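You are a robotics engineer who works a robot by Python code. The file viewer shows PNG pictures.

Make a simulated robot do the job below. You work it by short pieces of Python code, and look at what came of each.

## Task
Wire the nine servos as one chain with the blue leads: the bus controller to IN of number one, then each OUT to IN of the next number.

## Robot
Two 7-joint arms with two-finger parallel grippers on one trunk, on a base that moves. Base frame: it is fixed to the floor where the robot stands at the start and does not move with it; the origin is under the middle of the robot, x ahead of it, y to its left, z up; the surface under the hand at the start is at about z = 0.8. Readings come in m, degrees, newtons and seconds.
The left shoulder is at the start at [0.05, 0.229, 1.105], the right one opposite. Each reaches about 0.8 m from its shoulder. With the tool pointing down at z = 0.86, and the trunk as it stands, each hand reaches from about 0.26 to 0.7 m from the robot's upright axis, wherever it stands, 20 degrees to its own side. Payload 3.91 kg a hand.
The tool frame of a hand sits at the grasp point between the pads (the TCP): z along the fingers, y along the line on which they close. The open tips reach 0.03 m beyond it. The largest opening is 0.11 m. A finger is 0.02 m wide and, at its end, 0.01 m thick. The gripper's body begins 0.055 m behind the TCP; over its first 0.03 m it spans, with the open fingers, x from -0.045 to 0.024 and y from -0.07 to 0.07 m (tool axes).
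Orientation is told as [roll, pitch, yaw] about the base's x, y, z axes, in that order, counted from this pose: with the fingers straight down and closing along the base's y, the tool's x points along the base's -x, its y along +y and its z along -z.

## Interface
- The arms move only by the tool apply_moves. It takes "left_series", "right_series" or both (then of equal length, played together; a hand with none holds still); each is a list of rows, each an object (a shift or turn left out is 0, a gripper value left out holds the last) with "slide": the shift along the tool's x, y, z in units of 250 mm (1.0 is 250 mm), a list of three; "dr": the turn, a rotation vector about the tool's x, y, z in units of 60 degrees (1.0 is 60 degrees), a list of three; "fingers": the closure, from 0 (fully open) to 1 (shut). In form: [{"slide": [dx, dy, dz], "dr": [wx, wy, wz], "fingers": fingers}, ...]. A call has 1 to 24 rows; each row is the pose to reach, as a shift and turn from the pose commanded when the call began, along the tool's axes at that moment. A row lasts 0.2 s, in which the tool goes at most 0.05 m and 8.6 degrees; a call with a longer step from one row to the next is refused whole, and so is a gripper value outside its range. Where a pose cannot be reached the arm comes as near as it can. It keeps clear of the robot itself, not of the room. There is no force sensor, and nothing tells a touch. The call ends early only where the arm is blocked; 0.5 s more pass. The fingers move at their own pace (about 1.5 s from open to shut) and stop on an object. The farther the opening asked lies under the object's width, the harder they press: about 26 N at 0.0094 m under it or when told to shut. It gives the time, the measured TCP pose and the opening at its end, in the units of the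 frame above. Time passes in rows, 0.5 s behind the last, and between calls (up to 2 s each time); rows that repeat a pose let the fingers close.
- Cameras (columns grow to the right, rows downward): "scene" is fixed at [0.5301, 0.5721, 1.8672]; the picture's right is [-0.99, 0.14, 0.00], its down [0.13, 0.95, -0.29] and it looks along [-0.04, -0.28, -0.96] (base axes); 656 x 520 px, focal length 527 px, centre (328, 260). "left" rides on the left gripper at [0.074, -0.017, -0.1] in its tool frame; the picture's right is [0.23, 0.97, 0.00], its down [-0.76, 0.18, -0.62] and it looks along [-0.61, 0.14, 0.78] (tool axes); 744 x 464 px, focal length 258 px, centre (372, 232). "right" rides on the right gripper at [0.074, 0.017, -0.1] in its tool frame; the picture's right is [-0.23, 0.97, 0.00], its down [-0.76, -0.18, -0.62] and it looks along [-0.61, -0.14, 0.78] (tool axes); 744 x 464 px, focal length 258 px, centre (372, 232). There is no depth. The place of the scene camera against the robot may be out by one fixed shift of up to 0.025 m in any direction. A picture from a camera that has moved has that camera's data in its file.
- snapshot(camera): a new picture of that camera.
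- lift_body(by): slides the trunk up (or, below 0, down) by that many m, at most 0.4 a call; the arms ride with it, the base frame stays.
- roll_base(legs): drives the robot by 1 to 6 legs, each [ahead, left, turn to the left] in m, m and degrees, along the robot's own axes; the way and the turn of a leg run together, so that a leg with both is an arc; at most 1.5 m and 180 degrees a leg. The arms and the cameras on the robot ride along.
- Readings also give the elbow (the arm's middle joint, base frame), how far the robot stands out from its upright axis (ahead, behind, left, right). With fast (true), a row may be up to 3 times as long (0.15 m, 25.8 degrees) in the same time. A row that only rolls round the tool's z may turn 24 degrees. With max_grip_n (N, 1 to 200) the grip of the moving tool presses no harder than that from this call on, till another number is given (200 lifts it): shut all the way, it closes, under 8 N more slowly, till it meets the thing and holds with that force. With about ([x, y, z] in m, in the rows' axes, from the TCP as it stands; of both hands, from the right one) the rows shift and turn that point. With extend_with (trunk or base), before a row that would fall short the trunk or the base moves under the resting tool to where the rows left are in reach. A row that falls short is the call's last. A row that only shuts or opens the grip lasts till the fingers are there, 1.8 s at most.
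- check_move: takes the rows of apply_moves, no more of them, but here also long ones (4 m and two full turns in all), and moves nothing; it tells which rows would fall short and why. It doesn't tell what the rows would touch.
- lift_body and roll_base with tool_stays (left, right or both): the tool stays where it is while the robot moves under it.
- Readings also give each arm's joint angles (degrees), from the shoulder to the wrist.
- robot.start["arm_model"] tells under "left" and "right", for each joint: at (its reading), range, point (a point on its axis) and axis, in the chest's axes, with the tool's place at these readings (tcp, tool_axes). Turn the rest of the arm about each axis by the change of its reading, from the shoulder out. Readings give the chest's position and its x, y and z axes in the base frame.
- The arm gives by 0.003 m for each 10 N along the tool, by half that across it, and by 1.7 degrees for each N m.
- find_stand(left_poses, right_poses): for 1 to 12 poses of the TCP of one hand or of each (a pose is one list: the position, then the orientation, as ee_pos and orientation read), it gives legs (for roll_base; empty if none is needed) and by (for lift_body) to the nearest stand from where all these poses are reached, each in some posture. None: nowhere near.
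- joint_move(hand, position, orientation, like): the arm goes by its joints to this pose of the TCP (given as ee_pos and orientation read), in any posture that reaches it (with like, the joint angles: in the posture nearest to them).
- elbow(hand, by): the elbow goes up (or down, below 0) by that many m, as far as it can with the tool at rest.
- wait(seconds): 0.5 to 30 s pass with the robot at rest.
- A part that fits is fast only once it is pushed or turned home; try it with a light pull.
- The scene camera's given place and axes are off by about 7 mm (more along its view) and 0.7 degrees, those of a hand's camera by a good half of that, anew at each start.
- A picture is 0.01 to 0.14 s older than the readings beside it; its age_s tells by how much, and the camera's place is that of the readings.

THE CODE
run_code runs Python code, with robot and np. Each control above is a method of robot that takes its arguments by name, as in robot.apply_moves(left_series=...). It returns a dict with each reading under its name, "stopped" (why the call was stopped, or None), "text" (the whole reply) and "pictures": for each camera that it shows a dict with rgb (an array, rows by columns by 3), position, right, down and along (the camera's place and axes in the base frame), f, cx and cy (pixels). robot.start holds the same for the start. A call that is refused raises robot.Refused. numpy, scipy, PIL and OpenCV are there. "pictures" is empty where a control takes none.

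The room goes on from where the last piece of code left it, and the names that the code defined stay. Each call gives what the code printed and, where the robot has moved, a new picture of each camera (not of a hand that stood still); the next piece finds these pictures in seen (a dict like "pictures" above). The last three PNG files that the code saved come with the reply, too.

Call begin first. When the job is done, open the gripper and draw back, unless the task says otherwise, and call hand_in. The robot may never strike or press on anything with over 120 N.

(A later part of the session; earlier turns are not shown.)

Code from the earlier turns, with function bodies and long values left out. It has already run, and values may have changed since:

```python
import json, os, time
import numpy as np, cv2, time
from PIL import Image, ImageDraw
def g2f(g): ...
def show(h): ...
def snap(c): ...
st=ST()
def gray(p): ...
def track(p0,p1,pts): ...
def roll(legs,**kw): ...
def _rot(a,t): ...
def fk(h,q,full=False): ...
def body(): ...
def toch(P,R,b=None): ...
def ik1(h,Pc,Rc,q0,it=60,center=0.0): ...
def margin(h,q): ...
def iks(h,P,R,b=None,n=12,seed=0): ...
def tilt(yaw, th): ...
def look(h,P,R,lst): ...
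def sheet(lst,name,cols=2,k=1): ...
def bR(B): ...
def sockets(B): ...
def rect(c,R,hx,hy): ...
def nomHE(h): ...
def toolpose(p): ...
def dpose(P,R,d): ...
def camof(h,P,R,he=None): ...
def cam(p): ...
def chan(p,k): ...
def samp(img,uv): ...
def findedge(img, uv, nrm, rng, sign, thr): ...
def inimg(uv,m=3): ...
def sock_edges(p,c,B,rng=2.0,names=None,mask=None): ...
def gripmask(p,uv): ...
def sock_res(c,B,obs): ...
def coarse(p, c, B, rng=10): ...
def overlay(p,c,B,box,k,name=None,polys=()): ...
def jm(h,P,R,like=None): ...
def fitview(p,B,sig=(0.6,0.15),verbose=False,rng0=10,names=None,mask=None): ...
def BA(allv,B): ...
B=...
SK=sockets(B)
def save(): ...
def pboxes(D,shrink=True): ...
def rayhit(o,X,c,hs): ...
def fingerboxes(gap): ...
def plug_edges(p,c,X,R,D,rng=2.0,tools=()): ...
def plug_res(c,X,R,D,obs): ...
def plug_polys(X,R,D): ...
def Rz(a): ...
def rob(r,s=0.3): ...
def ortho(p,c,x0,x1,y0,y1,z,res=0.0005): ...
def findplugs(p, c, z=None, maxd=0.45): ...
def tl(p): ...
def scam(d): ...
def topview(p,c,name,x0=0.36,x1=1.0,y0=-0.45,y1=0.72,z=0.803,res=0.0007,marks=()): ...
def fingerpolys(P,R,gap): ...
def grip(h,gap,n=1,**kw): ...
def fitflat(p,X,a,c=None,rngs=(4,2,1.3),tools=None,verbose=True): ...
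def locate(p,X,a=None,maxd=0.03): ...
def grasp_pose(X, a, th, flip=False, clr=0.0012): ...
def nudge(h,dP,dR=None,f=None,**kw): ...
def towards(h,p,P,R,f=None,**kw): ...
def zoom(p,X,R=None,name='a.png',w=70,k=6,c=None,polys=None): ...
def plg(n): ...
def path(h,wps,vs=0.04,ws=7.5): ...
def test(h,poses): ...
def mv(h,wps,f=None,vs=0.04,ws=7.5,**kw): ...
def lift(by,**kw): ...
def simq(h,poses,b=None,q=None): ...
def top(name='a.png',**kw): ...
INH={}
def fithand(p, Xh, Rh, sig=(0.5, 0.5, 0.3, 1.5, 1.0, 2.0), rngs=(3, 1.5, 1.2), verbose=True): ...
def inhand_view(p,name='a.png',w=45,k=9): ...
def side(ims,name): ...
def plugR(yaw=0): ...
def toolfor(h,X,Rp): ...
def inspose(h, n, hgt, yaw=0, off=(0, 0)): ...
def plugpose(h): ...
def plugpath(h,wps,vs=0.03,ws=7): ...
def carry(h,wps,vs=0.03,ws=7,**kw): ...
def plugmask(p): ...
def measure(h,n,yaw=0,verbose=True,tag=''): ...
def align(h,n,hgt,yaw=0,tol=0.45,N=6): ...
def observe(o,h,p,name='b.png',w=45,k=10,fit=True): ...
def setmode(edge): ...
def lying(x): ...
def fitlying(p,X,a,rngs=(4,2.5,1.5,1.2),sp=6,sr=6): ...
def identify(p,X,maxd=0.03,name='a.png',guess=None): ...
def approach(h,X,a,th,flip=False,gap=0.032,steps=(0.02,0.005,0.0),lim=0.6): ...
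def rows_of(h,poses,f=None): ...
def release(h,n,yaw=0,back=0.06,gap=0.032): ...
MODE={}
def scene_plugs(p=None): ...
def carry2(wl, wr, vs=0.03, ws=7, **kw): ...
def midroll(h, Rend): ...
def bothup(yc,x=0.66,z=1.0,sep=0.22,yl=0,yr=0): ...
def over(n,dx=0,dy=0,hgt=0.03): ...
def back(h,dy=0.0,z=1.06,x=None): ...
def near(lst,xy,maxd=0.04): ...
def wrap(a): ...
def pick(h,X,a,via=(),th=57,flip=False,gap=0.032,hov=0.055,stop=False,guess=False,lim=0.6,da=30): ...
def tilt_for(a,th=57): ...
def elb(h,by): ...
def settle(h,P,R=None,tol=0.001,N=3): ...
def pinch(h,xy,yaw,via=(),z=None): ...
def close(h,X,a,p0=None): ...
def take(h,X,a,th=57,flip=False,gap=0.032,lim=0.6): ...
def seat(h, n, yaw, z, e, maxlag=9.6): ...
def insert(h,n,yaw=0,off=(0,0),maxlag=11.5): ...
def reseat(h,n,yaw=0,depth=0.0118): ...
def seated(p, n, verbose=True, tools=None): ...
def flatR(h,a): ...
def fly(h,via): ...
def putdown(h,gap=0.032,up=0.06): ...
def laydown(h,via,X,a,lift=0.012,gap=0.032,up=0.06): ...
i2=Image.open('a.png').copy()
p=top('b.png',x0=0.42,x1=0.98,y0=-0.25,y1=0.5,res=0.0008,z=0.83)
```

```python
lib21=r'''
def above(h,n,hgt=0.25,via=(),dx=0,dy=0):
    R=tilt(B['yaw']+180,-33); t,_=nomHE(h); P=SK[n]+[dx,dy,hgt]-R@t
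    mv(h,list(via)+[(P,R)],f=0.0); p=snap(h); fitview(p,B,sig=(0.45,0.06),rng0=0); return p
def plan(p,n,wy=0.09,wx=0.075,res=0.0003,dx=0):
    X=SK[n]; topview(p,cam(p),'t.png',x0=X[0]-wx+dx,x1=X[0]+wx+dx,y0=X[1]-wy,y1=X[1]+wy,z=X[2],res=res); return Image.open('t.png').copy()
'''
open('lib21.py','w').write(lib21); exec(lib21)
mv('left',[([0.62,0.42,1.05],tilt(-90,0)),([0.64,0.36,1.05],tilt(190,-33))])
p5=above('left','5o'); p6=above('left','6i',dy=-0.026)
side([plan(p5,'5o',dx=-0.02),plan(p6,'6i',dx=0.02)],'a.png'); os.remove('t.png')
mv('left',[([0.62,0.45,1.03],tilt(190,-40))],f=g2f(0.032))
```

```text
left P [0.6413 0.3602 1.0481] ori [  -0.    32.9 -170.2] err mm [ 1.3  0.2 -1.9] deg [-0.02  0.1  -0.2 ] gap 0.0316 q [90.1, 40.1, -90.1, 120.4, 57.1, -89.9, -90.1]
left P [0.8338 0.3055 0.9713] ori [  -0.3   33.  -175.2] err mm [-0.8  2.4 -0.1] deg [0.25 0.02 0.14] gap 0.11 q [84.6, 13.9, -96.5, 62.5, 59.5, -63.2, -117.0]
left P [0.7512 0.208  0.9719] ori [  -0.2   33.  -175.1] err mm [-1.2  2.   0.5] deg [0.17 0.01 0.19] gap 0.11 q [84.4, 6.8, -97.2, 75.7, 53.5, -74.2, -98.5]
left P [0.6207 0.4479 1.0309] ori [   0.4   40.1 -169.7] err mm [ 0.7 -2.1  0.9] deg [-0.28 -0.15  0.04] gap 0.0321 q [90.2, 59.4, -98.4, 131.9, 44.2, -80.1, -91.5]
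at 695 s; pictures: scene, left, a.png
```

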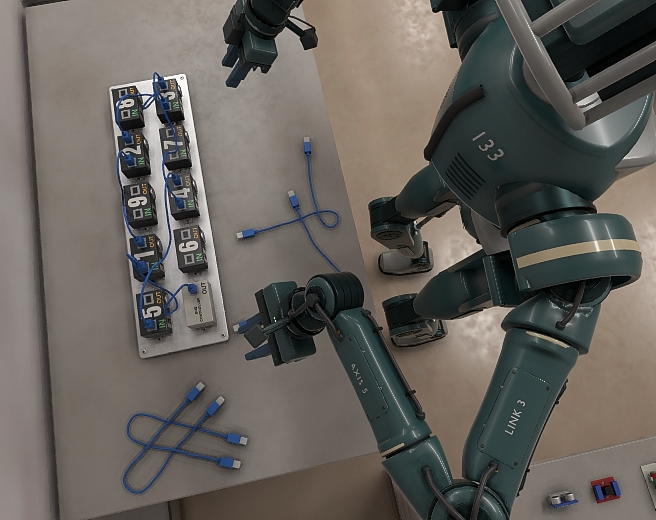

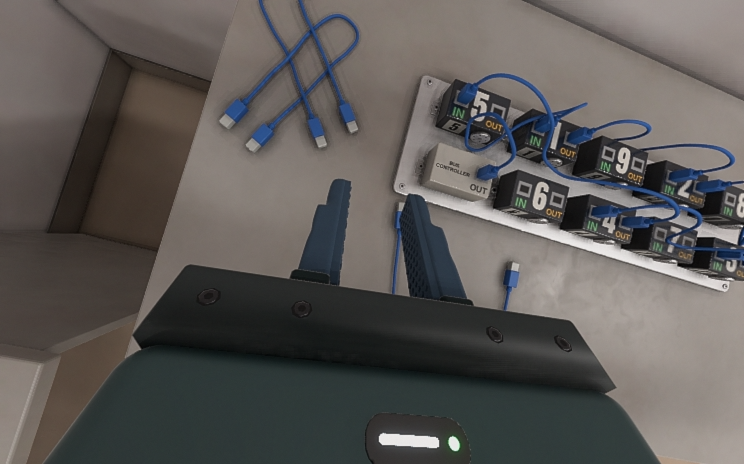

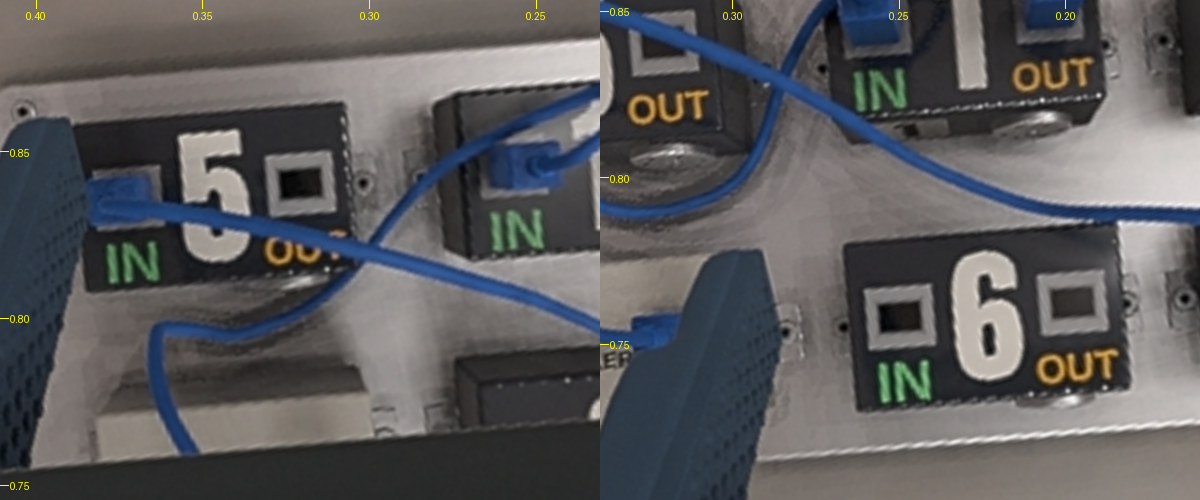

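```python
elb('right',0.05)
roll([[-0.025,0.08,-0.4]]); print(st.base)
X,a=pick('right',[0.543,0.126],-76,th=0,flip=False,gap=0.028)
p=laydown('right',[(0.56,0.14,-65,0.05),(0.61,0.20,-35,0.05)],[0.65,0.262],-5,lift=0.018)
X,a=identify(p,[0.65,0.262],name=None)
X,a=pick('right',X,a,via=[([0.62,0.22,0.96],tilt(90,0)),([0.60,0.22,0.96],tilt(170,-45))]); i2=Image.open('a.png').copy()
carry('right',[(X+[0,0,0.02],None),([0.645,0.20,0.85],Rz(10))])
X,a=near(scene_plugs(),[0.675,0.389]) if 0 else identify(snap('right'),[0.675,0.389],maxd=0.04,name=None); print(X,a)
```

```text
right elbow [0.3581, -0.287, 1.179] [74.7, 66.8, -69.9, 130.0, 62.7, -81.2, 57.4]
[ 0.1473  0.2995 -0.3   ]
right P [0.54   0.1377 0.8879] ori [  0.2   0.1 -76. ] err mm [-0.1  0.1  0.3] deg [ 0.15 -0.17 -0.  ] gap 0.028 q [53.5, 42.2, -70.9, 111.5, 63.0, -92.9, 139.9]
flat [542.9 127.7 284.    0.8  -1.3] rms 0.19 n 48
edge [543.  129.4 285.3   3.6   7.7] rms 0.28 n 36
grasp err [-0.2  0.3 -0.8] plug (array([543.4, 128.8, 283.4,   3.4,  -3.2]), 0.44, 53)
gap 0.0143 fit (array([544.5, 128.5, 284.1,   1.2,  -0. ]), 0.25, 20) in tool [-12.8   0.5  25. ] angle -88.8
right P [0.6369 0.2616 0.8504] ori [ 0.3  0.  -4.9] err mm [-0.2 -0.9  0.4] deg [0.2  0.19 0.1 ] gap 0.0143 q [64.7, 14.1, -82.9, 74.0, 66.4, -83.6, 64.2]
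flat [652.  261.4 352.2  -0.1   0.2] rms 0.12 n 48
edge [650.  261.7 351.4  -9.3   9. ] rms 0.34 n 36
right P [0.6178 0.2665 0.8796] ori [ -0.6  57.  171.6] err mm [-0.3  0.5 -1.9] deg [ 0.32 -0.05 -0.1 ] gap 0.0318 q [79.3, 9.9, -122.7, 102.9, 17.1, -88.0, -54.3]
flat [651.4 260.1 351.7  -0.2  -0.7] rms 0.14 n 48
edge [649.8 260.  351.7  -9.6  -9.4] rms 0.50 n 41
grasp err [-0.9 -0.2  0.6] plug (array([651.8, 260.6, 352.2,   1.2,   0.9]), 0.17, 56)
gap 0.0141 fit (array([651.7, 260. , 352.5,   0.5,   0.1]), 0.2, 30) in tool [ 2.3  0.6 40.8] angle 32.6
right P [0.6102 0.1931 0.8713] ori [  -0.4   57.3 -170.4] err mm [ 0.3 -1.3  1.2] deg [ 0.2   0.14 -0.06] gap 0.014 q [78.6, 32.6, -126.3, 115.0, -4.5, -69.1, -64.1]
flat [675.1 389.9  26.4   0.6   0.6] rms 0.12 n 39
edge [673.5 387.9  30.4   6.   -1. ] rms 0.41 n 31
[0.6751 0.3899 0.8068] 26.36706826442868
at 722 s; pictures: scene, right, left, a.png
```

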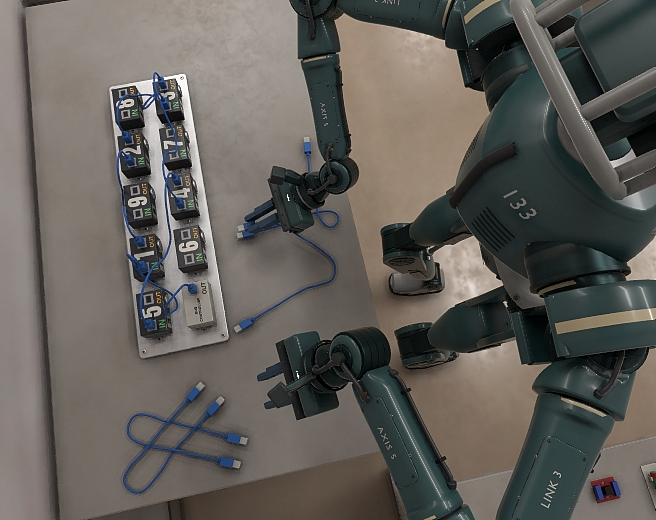

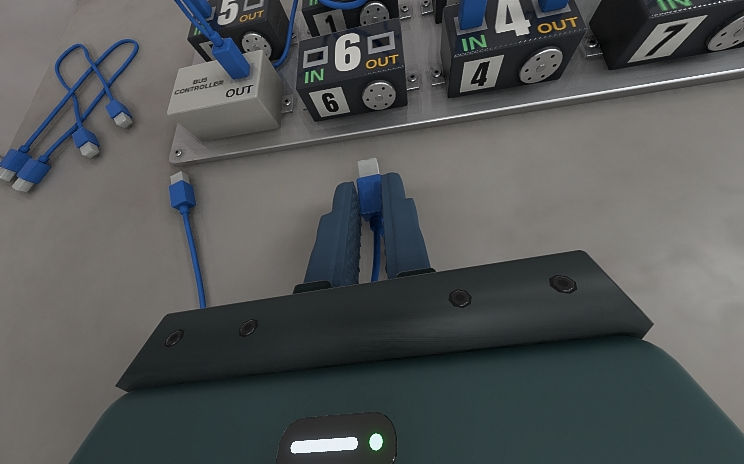

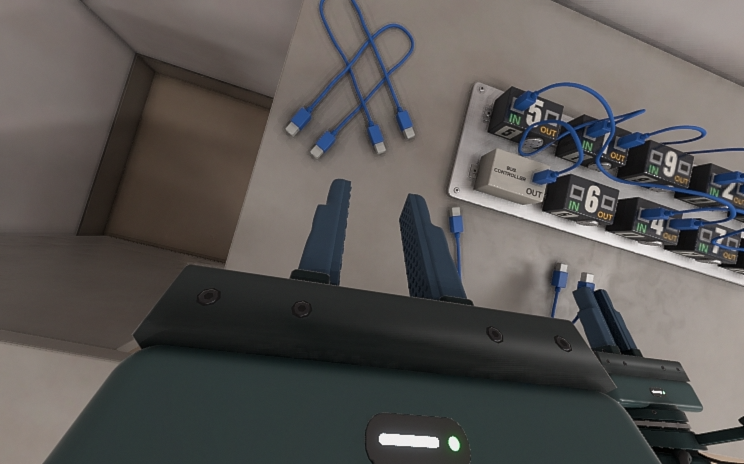

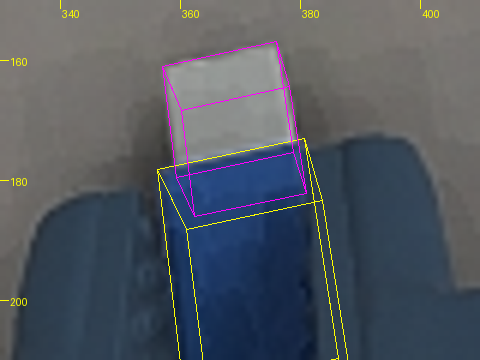

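```python
X,a=pick('left',X,a)
carry('left',[(X+[-0.01,0,0.05],None)])
bothup(0.30,x=0.65,z=1.03,sep=0.22)
roll([[0.04,-0.06,0]]); print(st.base)
carry2([(over('5o',0.022,0,0.17),plugR(0)),(over('5o',0.022,0,0.035),None),(over('5o',0,0,0.018),None)],[(over('6i',0.0,-0.15,0.2),plugR(0)),(over('6i',-0.01,-0.15,0.11),None),(over('6i',-0.02,-0.15,0.11),None)],vs=0.02)
```

```text
left P [0.6414 0.3717 0.8845] ori [  -0.2   57.1 -153.6] err mm [-3.1 -3.   3. ] deg [ 0.14 -0.04  0.2 ] gap 0.0321 q [70.2, 13.4, -108.5, 95.8, 17.4, -99.6, -58.9]
flat [674.1 390.4  25.7  -1.8   1.5] rms 0.18 n 39
edge [673.3 389.5  23.5   1.2   8.8] rms 0.26 n 29
grasp err [-0.2  0.4 -0.4] plug (array([674.2, 389.7,  25.7,   0.7,  -4.4]), 0.34, 50)
gap 0.014 fit (array([674.5, 390. ,  25.8,   0.4,   0.1]), 0.23, 29) in tool [ 2.8  0.1 39.8] angle 32.6
left P [0.6317 0.3735 0.8772] ori [   0.1   57.  -154.6] err mm [-1.  -1.3  0.5] deg [ 0.15 -0.07 -0.22] gap 0.014 q [69.3, 13.9, -109.8, 97.3, 16.0, -99.7, -57.8]
left P [0.6309 0.4062 1.0647] ori [  0.1 -32.4   4.9] err mm [-0.1 -2.1 -0.3] deg [0.07 0.2  0.13] gap 0.0141 q [67.8, 30.1, -61.8, 115.4, 45.2, -105.4, 72.0]
right P [0.6312 0.1876 1.0658] ori [  0.2 -32.5   4.7] err mm [ 1.1 -0.1  0.2] deg [ 0.16  0.11 -0.01] gap 0.014 q [72.5, 35.8, -66.9, 117.0, 51.7, -95.4, 66.1]
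[ 0.1816  0.2391 -0.1   ]
left P [0.8231 0.319  0.9122] ori [  0.1 -32.4   4.6] err mm [ 1.6 -0.2  0.4] deg [ 0.07  0.2  -0.17] gap 0.014 q [63.0, 13.9, -69.8, 67.2, 34.1, -72.2, 57.1]
right P [0.7311 0.0974 1.0037] ori [  0.1 -32.6   4.8] err mm [ 0.1  1.1 -0.6] deg [0.08 0.01 0.03] gap 0.014 q [66.6, 37.0, -68.6, 104.2, 46.4, -82.5, 56.3]
at 742 s; pictures: scene, right, left, a.png
```

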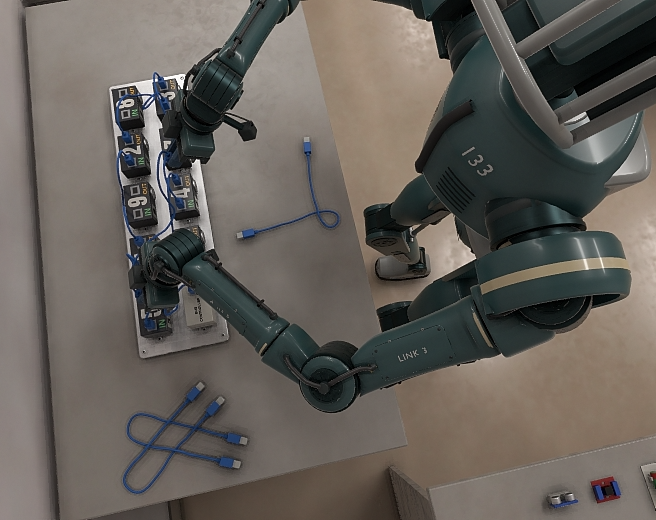

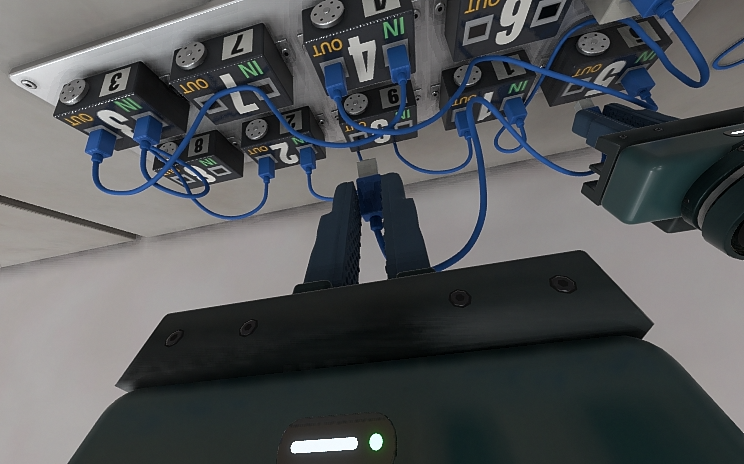

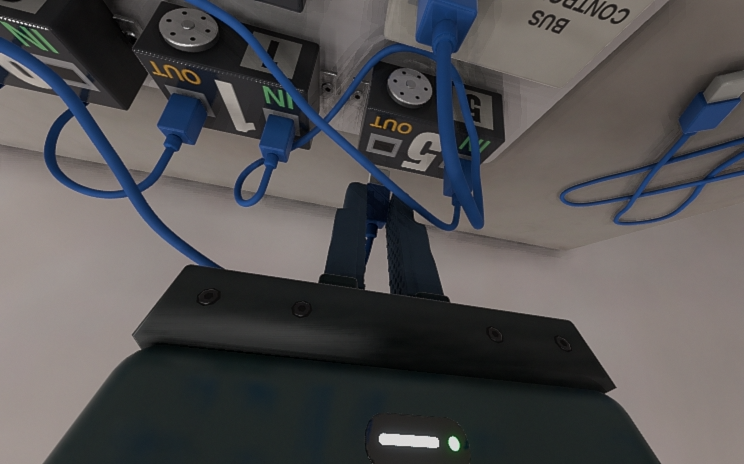

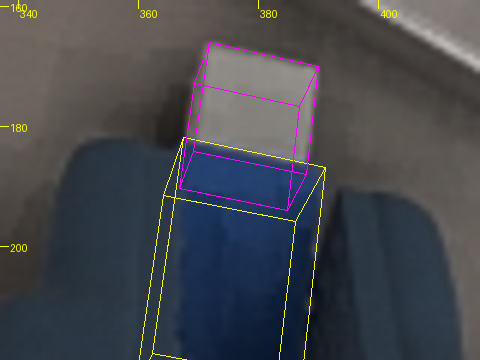

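```python
setmode(MODE['left']); p=align('left','5o',0.005); fithand(p,*INH['left']); i1=inhand_view(p,None,w=70,k=5)
q,i2=observe('right','left',p,name=None,w=70,k=5,fit=False); side([i1,i2],'a.png')
```

```text
5o tip mm [ 2.32 -0.13 17.91] deg [ 0.1  0.1 -0.1] n 112 d [-0.4 -0.1  0.1]
 5o tip mm [ 0.16 -0.31  6.2 ] deg [ 0.1  0.1 -0.1] n 93 d [-0.1  0.   0.3]
in hand d [-0.4  -0.03 -0.07  0.48  0.13  0.81] n 12 rms 0.36
right n 231 rms 0.2 d [-0.25 -0.5  -0.43 -0.01 -0.02 -0.03] shift 0 0 sd [0.14 0.15 0.1 ]
at 742 s; pictures: scene, left, a.png
```

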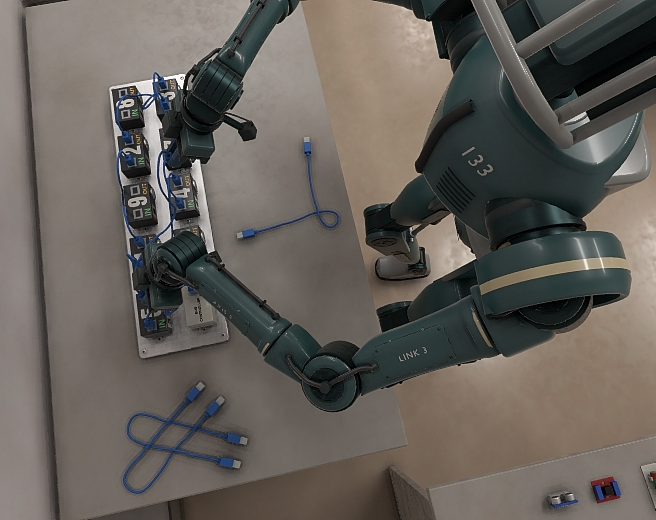

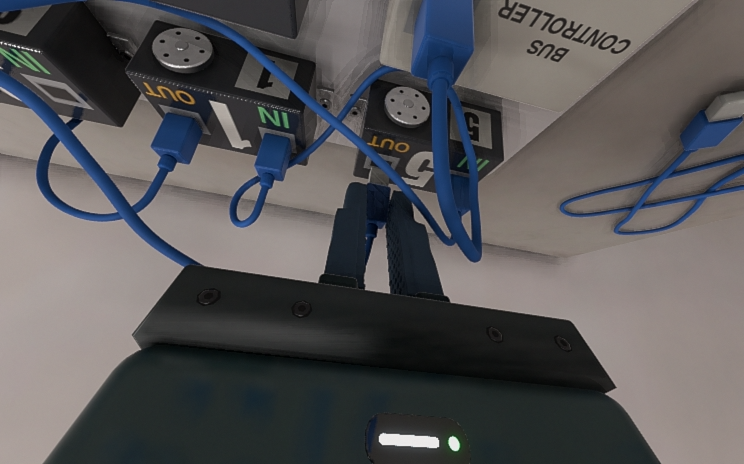

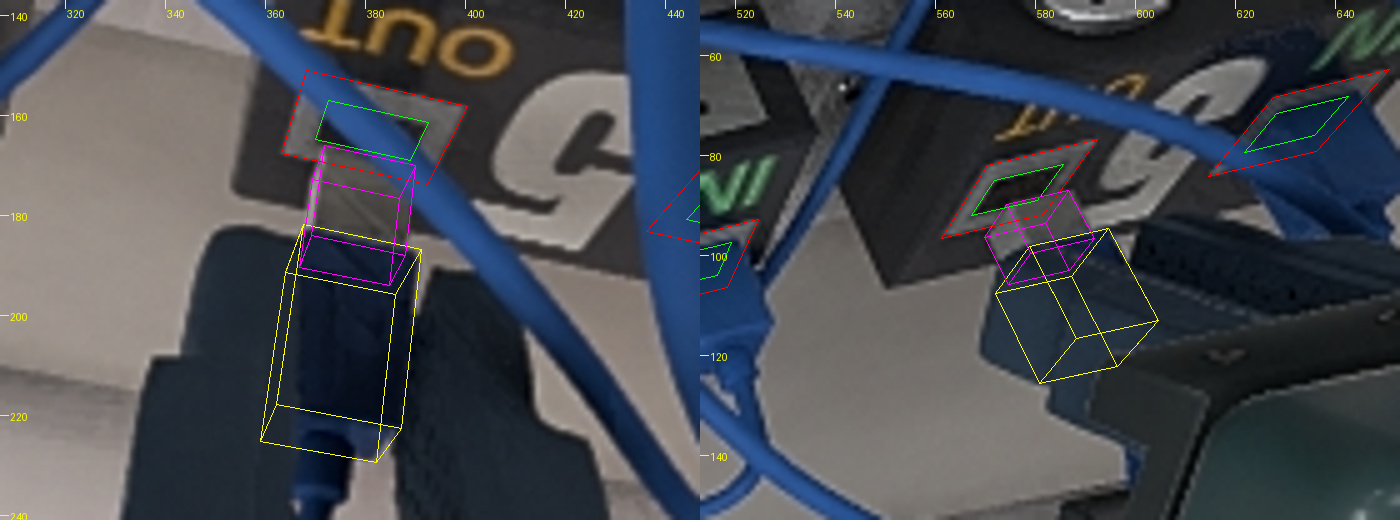

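```python
p=insert('left','5o',0,off=(-0.00025,0)); p=release('left','5o'); seated(p,'5o')
mv('left',[([0.76,0.34,1.06],None),([0.66,0.50,1.07],None)])
setmode(MODE['right']); carry('right',[(over('6i',-0.02,-0.02,0.11),None),(over('6i',0.005,0.0,0.05),None),(over('6i',0,0,0.02),None)],vs=0.02)
```

```text
aligned [-0.72  0.36  3.15] [-0.3 -0.1 -0.2] n 88
in hand d [-0.19  0.05  0.03  0.48  0.01  0.08] n 16 rms 0.53
push [(0.7, 1.3), (-1.8, -0.7), (-4.3, -3.3), (-6.8, -5.8), (-8.8, -6.0), (-10.8, -6.5), (-12.8, -7.0), (-14.8, -7.3), (-16.8, -8.2), (-18.8, -11.9)]
5o seat [(-20.8, -12.41), (-22.0, -12.4)] home [  0.1   -0.15 -12.4 ] under pull [  0.09  -0.2  -12.44]
5o housing offset mm [ 0.   -0.27  0.64] n 31 rms 0.25
left P [0.6616 0.4978 1.0676] ori [ -0.5 -32.8   4.8] err mm [ 1.6 -2.2 -2.4] deg [-0.12 -0.13 -0.12] gap 0.0319 q [60.0, 58.4, -50.9, 123.0, 55.1, -92.1, 57.7]
right P [0.7378 0.2489 0.9143] ori [  0.1 -32.6   4.9] err mm [-0.6  1.4 -0. ] deg [0.08 0.01 0.13] gap 0.014 q [62.7, 11.2, -78.3, 83.0, 33.2, -77.9, 66.1]
at 760 s; pictures: scene, right, left, a.png
```

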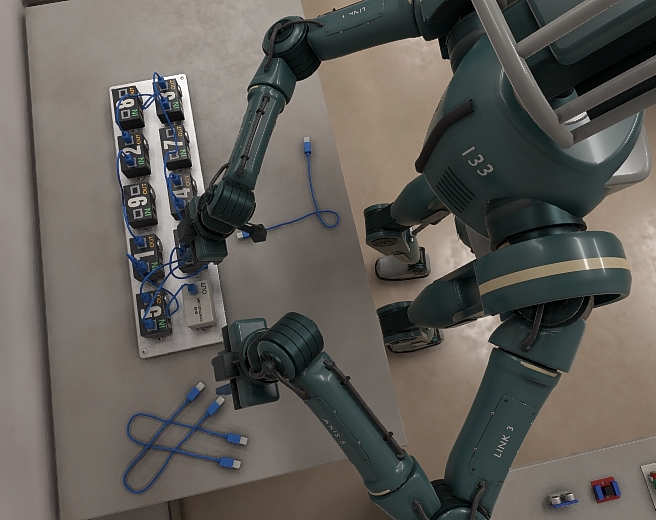

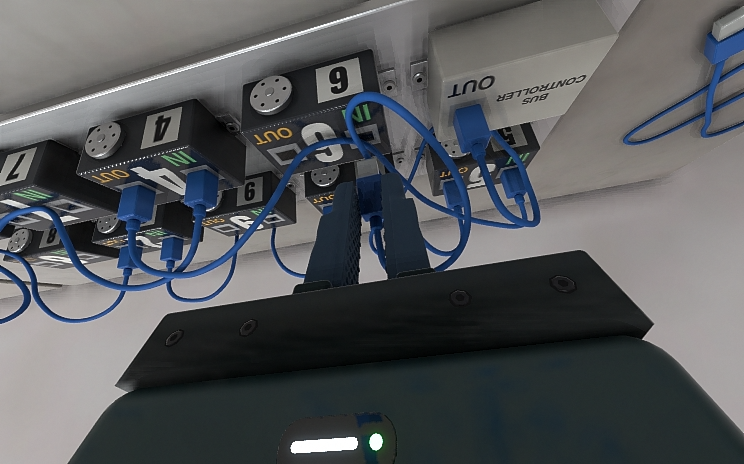

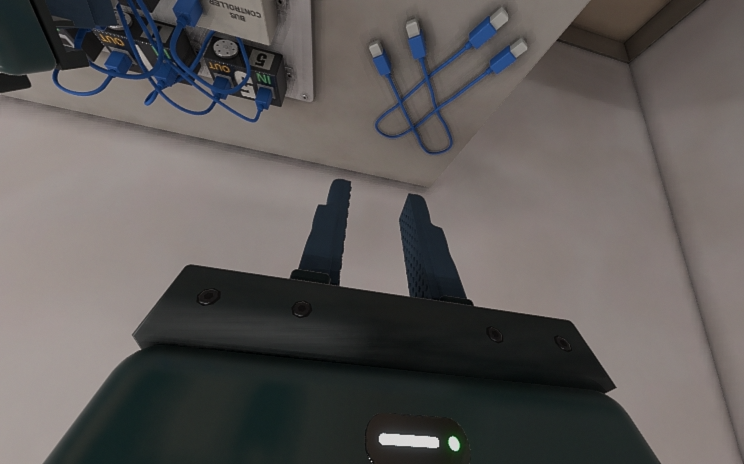

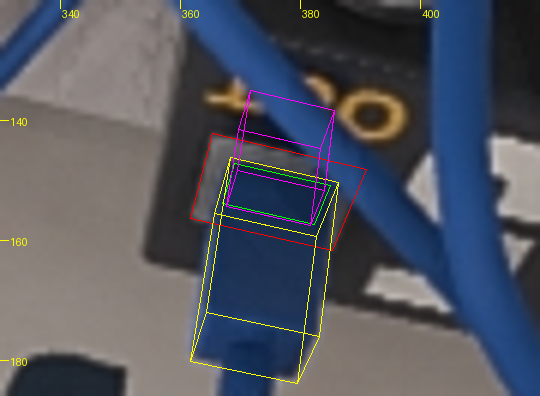

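```python
mv('left',[([0.68,0.46,1.0],tilt(-70,20))],f=0.0)
q=snap('left'); fitview(q,B,sig=(0.45,0.06),rng0=0); zoom(q,SK['6i']+[0.02,0,0.03],None,'a.png',w=100,k=5)
p=snap('right'); fitview(p,B,sig=(0.45,0.06),rng0=0); zoom(p,SK['6i']+[0,0,0.02],None,'b.png',w=120,k=4)
```

```text
left P [0.681  0.459  1.0003] ori [ -0.1 -20.1 -70.4] err mm [ 1.  -1.   0.3] deg [-0.13  0.05 -0.43] gap 0.1098 q [61.2, 51.1, -56.4, 98.4, 83.6, -84.9, -29.2]
at 762 s; pictures: scene, left, a.png, b.png
```

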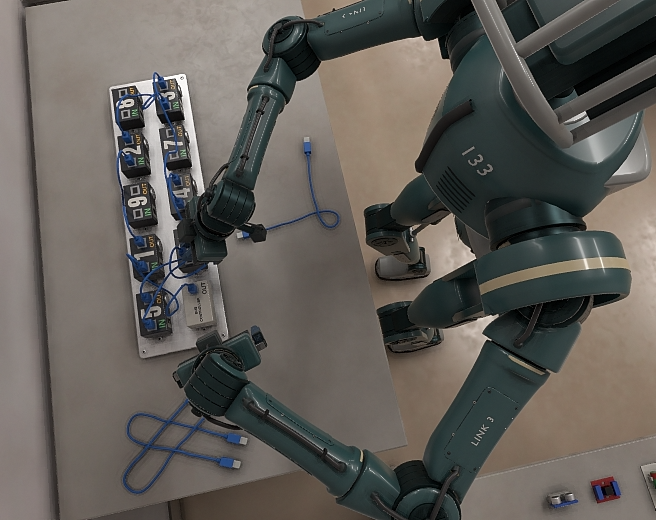

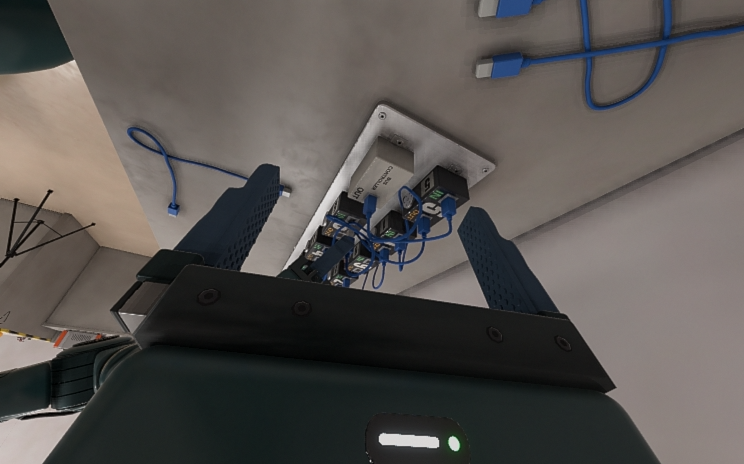

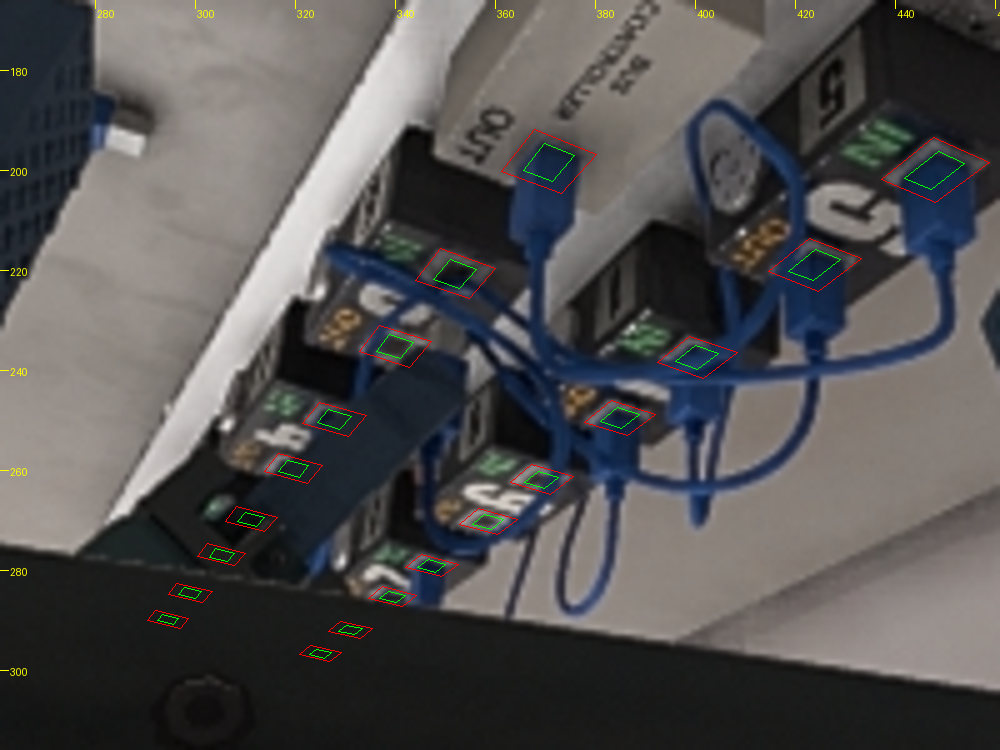

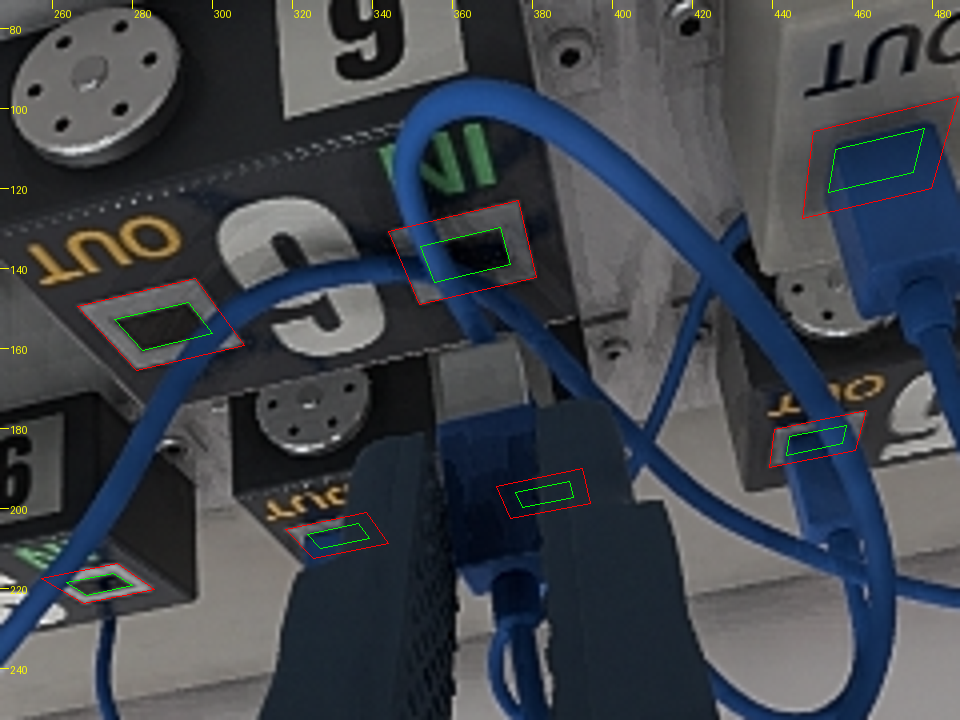

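```python
lib22=r'''
def tipto(h,n,dx,dy,hgt,yaw=0,N=2,vs=0.01):
    for k in range(N):
        p=measure(h,n,yaw,verbose=False); towards(h,p,*inspose(h,n,hgt,yaw,(dx,dy)),vs=vs)
    return measure(h,n,yaw)
'''
open('lib22.py','w').write(lib22); exec(lib22)
carry('right',[(over('6i',-0.005,-0.005,0.035),None),(over('6i',-0.028,-0.028,0.035),None),(over('6i',-0.028,-0.028,0.008),None)],vs=0.015)
p=tipto('right','6i',-0.026,-0.026,0.002); zoom(p,SK['6i']+[0,0,0.01],None,'b.png',w=120,k=4)
```

```text
right P [0.7125 0.2177 0.9011] ori [  0.  -32.6   4.6] err mm [-0.3  0.5 -1.2] deg [ 0.   -0.   -0.22] gap 0.014 q [60.1, 18.1, -79.4, 92.3, 31.7, -78.6, 68.8]
 6i tip mm [-26.35 -26.23   2.96] deg [0.1 0.  0. ] n 127 d [ 0.  -0.4 -0.4]
at 765 s; pictures: scene, right, b.png
```

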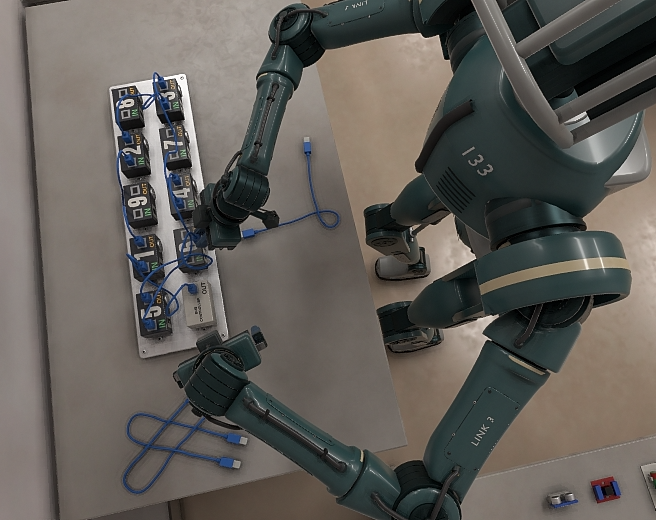

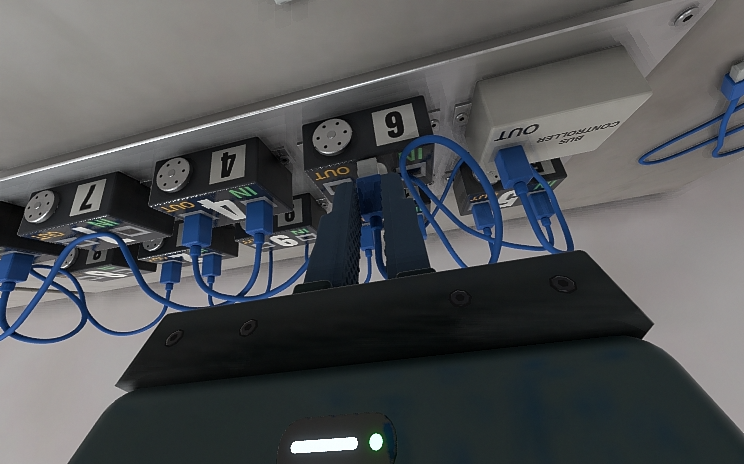

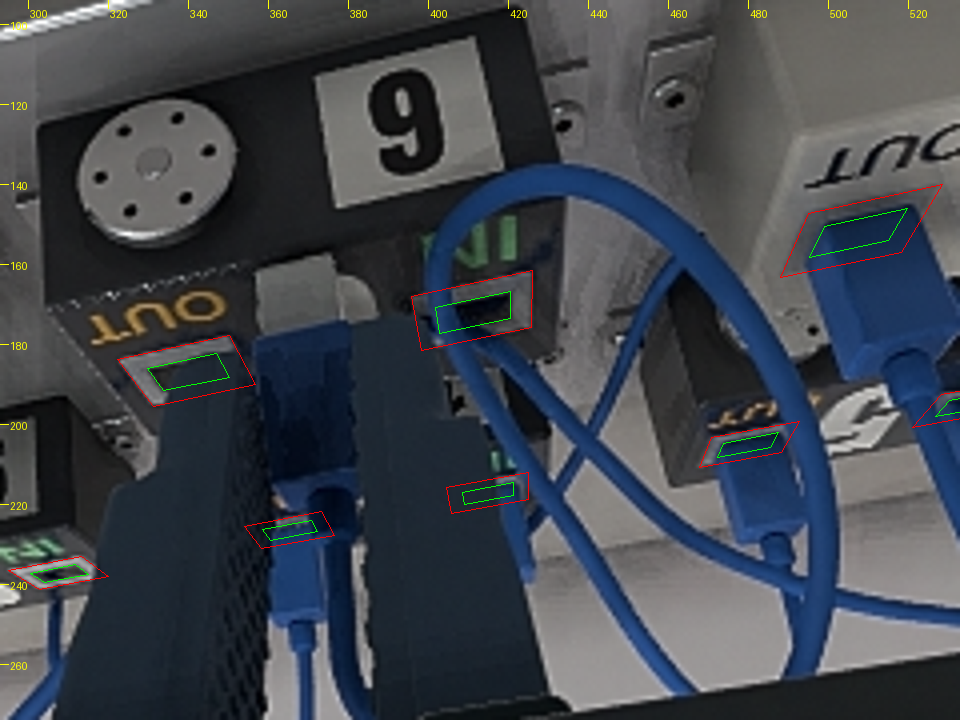

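```python
ims=[]
for dx,dy in [(-0.005,-0.024),(0.018,-0.022),(-0.002,-0.02),(-0.002,-0.005),(-0.002,0.012),(-0.0003,0.0)]:
    p=tipto('right','6i',dx,dy,0.0018,N=1,vs=0.006)
    if (dx,dy) in[(0.018,-0.022),(-0.002,0.012),(-0.0003,0.0)]: ims.append(zoom(p,SK['6i']+[0,0,0.008],None,None,w=70,k=4))
side(ims,'b.png')
```

```text
6i tip mm [ -4.38 -23.73   0.83] deg [-0.3  0.1  0. ] n 214 d [-0.4 -0.7 -0.5]
 6i tip mm [ 17.58 -22.35   2.31] deg [ 0.  -0.4  0. ] n 258 d [-0.7  0.2 -0.3]
 6i tip mm [ -2.   -20.06   3.32] deg [ 0.2 -0.   0.1] n 239 d [-0.  -0.4 -0. ]
 6i tip mm [-1.35 -5.43  0.67] deg [-0.4 -0.  -0. ] n 209 d [-0.8 -0.3  0.4]
 6i tip mm [-3.   13.78  0.84] deg [ 0.2  0.4 -0. ] n 213 d [-0.7 -0.6  0.1]
 6i tip mm [ 0.22 -0.47  2.02] deg [ 0.1 -0.1 -0. ] n 212 d [-0.4 -0.4  0.1]
at 771 s; pictures: scene, right, b.png
```

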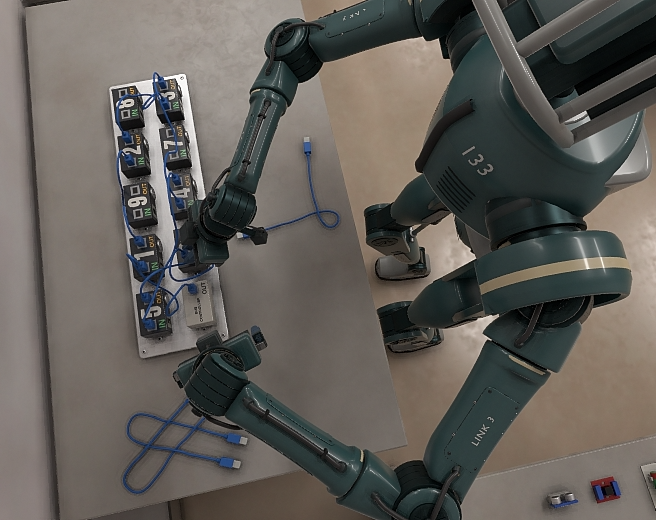

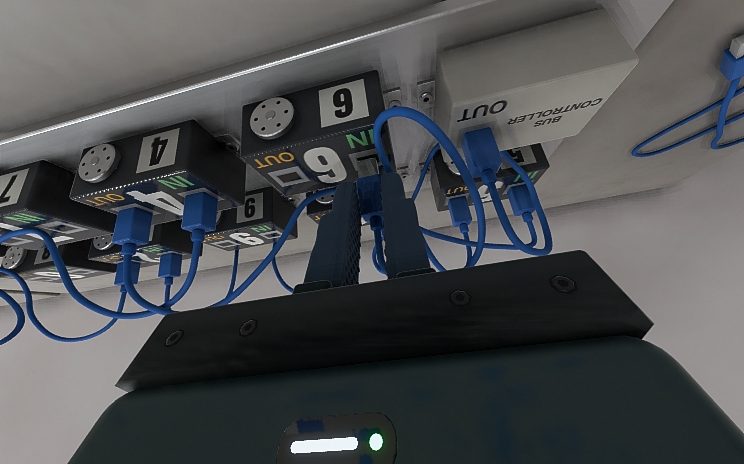

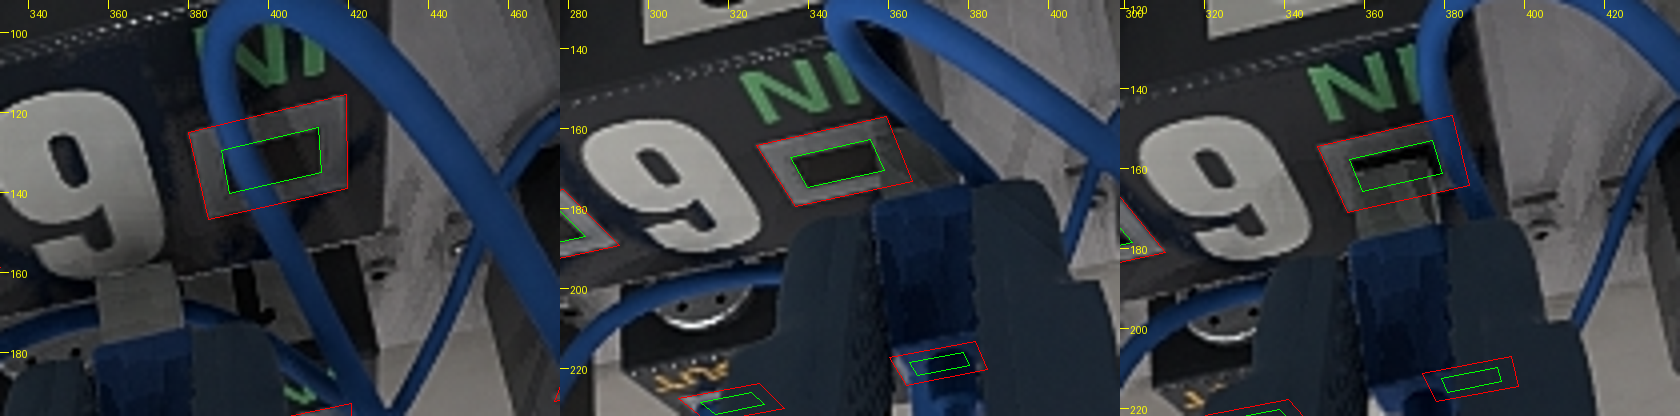

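```python
p=insert('right','6i',0,off=(-0.00025,0)); i1=Image.open('a.png').copy(); p=release('right','6i'); seated(p,'6i'); side([i1,Image.open('a.png')],'a.png')
back('right',-0.22); mv('left',[([0.62,0.52,1.06],tilt(0,25))],f=g2f(0.032))
p=top('b.png',x0=0.42,x1=0.98,y0=-0.25,y1=0.5,res=0.0008,z=0.83)
```

```text
aligned [-0.85  0.84  5.01] [0.1 0.  0. ] n 222
in hand d [ 0.1   0.35  0.07 -0.53 -0.11 -0.17] n 27 rms 0.19
push [(2.5, 3.2), (0.0, 0.5), (-2.5, -1.2), (-5.0, -2.9), (-7.5, -5.7), (-9.5, -6.4), (-11.5, -6.9), (-13.5, -7.5), (-15.5, -8.1), (-17.5, -12.2)]
6i seat [(-19.5, -12.35), (-21.5, -12.35), (-21.9, -12.35)] home [  0.07   0.52 -12.35] under pull [ -0.19   0.58 -12.19]
6i housing offset mm [-0.    0.16  0.63] n 30 rms 0.21
right P [0.6196 0.0284 1.0612] ori [  0.3 -32.6   4.8] err mm [-2.2  4.1  1.2] deg [ 0.28  0.16 -0.14] gap 0.032 q [63.1, 57.8, -56.9, 132.0, 56.9, -90.7, 59.9]
left P [0.6209 0.5206 1.0598] ori [  0.  -25.3   0.1] err mm [ 0.9  0.6 -0.2] deg [ 0.  -0.3  0.1] gap 0.0318 q [60.6, 67.2, -51.2, 126.4, 67.2, -90.5, 52.4]
at 788 s; pictures: scene, right, left, a.png, b.png
```

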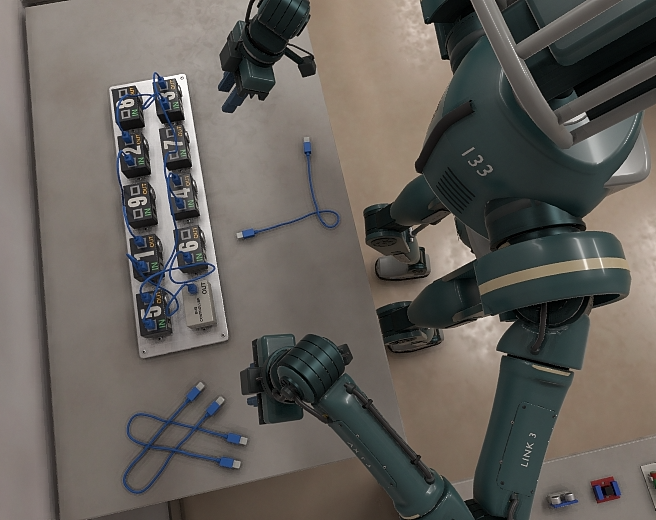

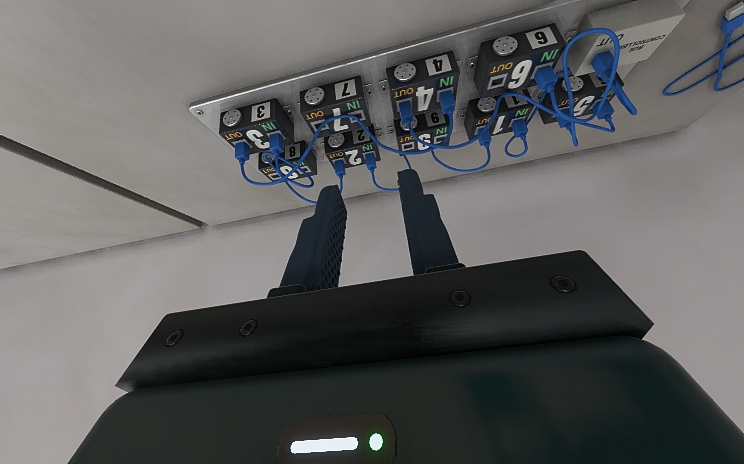

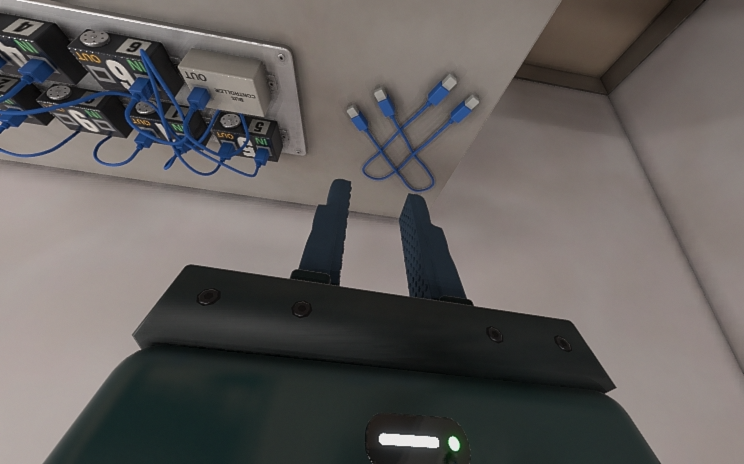

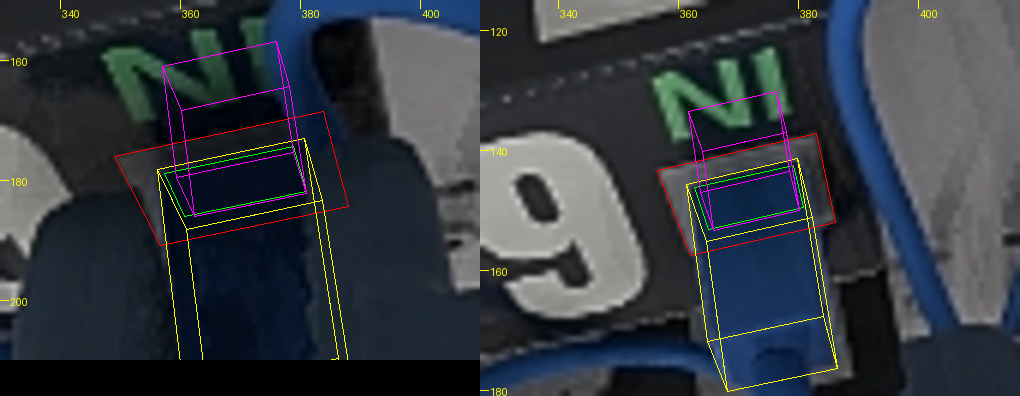

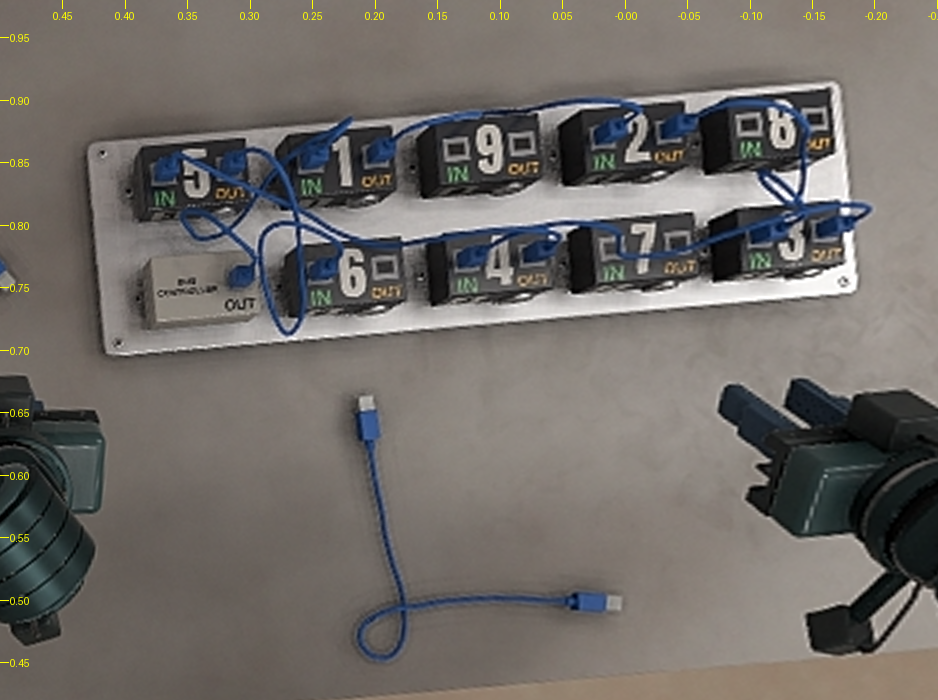

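```python
lib23=r'''
def goto_fit(h,P,R,N=1,vs=0.01):
    for k in range(N):
        p=snap(h); fitview(p,B,sig=(0.45,0.06),rng0=0); towards(h,p,P,R,vs=vs)
    return p
'''
open('lib23.py','w').write(lib23); exec(lib23)
elb('right',0.05); elb('left',0.04)
roll([[0.0,-0.10,0]]); print(st.base)
R=tilt(B['yaw'],0); c7=(SK['7o']+SK['7i'])/2; f7=lambda dx,hg:c7+bR(B)@np.array([dx,-0.003,0.03+hg])
mv('right',[(f7(-0.045,0.12),R),(f7(-0.045,0.02),R)],f=g2f(0.002))
goto_fit('right',f7(-0.04,0.002),R,N=2)
for dx in(-0.015,0.005,0.018): goto_fit('right',f7(dx,0.0018),R,vs=0.008)
goto_fit('right',f7(-0.02,0.006),R); mv('right',[(f7(-0.05,0.03),R),(f7(-0.08,0.13),R)])
p=snap('right'); fitview(p,B,sig=(0.45,0.06),rng0=0); zoom(p,c7,None,'b.png',w=120,k=4)
```

```text
right elbow [0.397, -0.2558, 1.1917] [83.6, 61.7, -79.7, 131.8, 61.4, -81.4, 65.6]
left elbow [0.3583, 0.7496, 1.1818] [73.3, 69.9, -66.3, 126.4, 69.6, -85.2, 54.4]
[ 0.1854  0.136  -0.1   ]
right P [ 0.7368 -0.0168  0.8983] ori [0.1 0.1 5.1] err mm [ 1.4 -3.2  2.3] deg [0.09 0.11 0.28] gap 0.0 q [74.2, 25.6, -86.2, 69.3, 77.9, -82.2, 38.8]
right P [ 0.6997 -0.0162  1.0057] ori [ 0.2 -0.3  4.9] err mm [-0.8  0.4 -0.3] deg [ 0.22 -0.28  0.08] gap 0.0 q [82.9, 32.9, -82.3, 86.5, 83.8, -93.2, 48.0]
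at 802 s; pictures: scene, right, left, b.png
```

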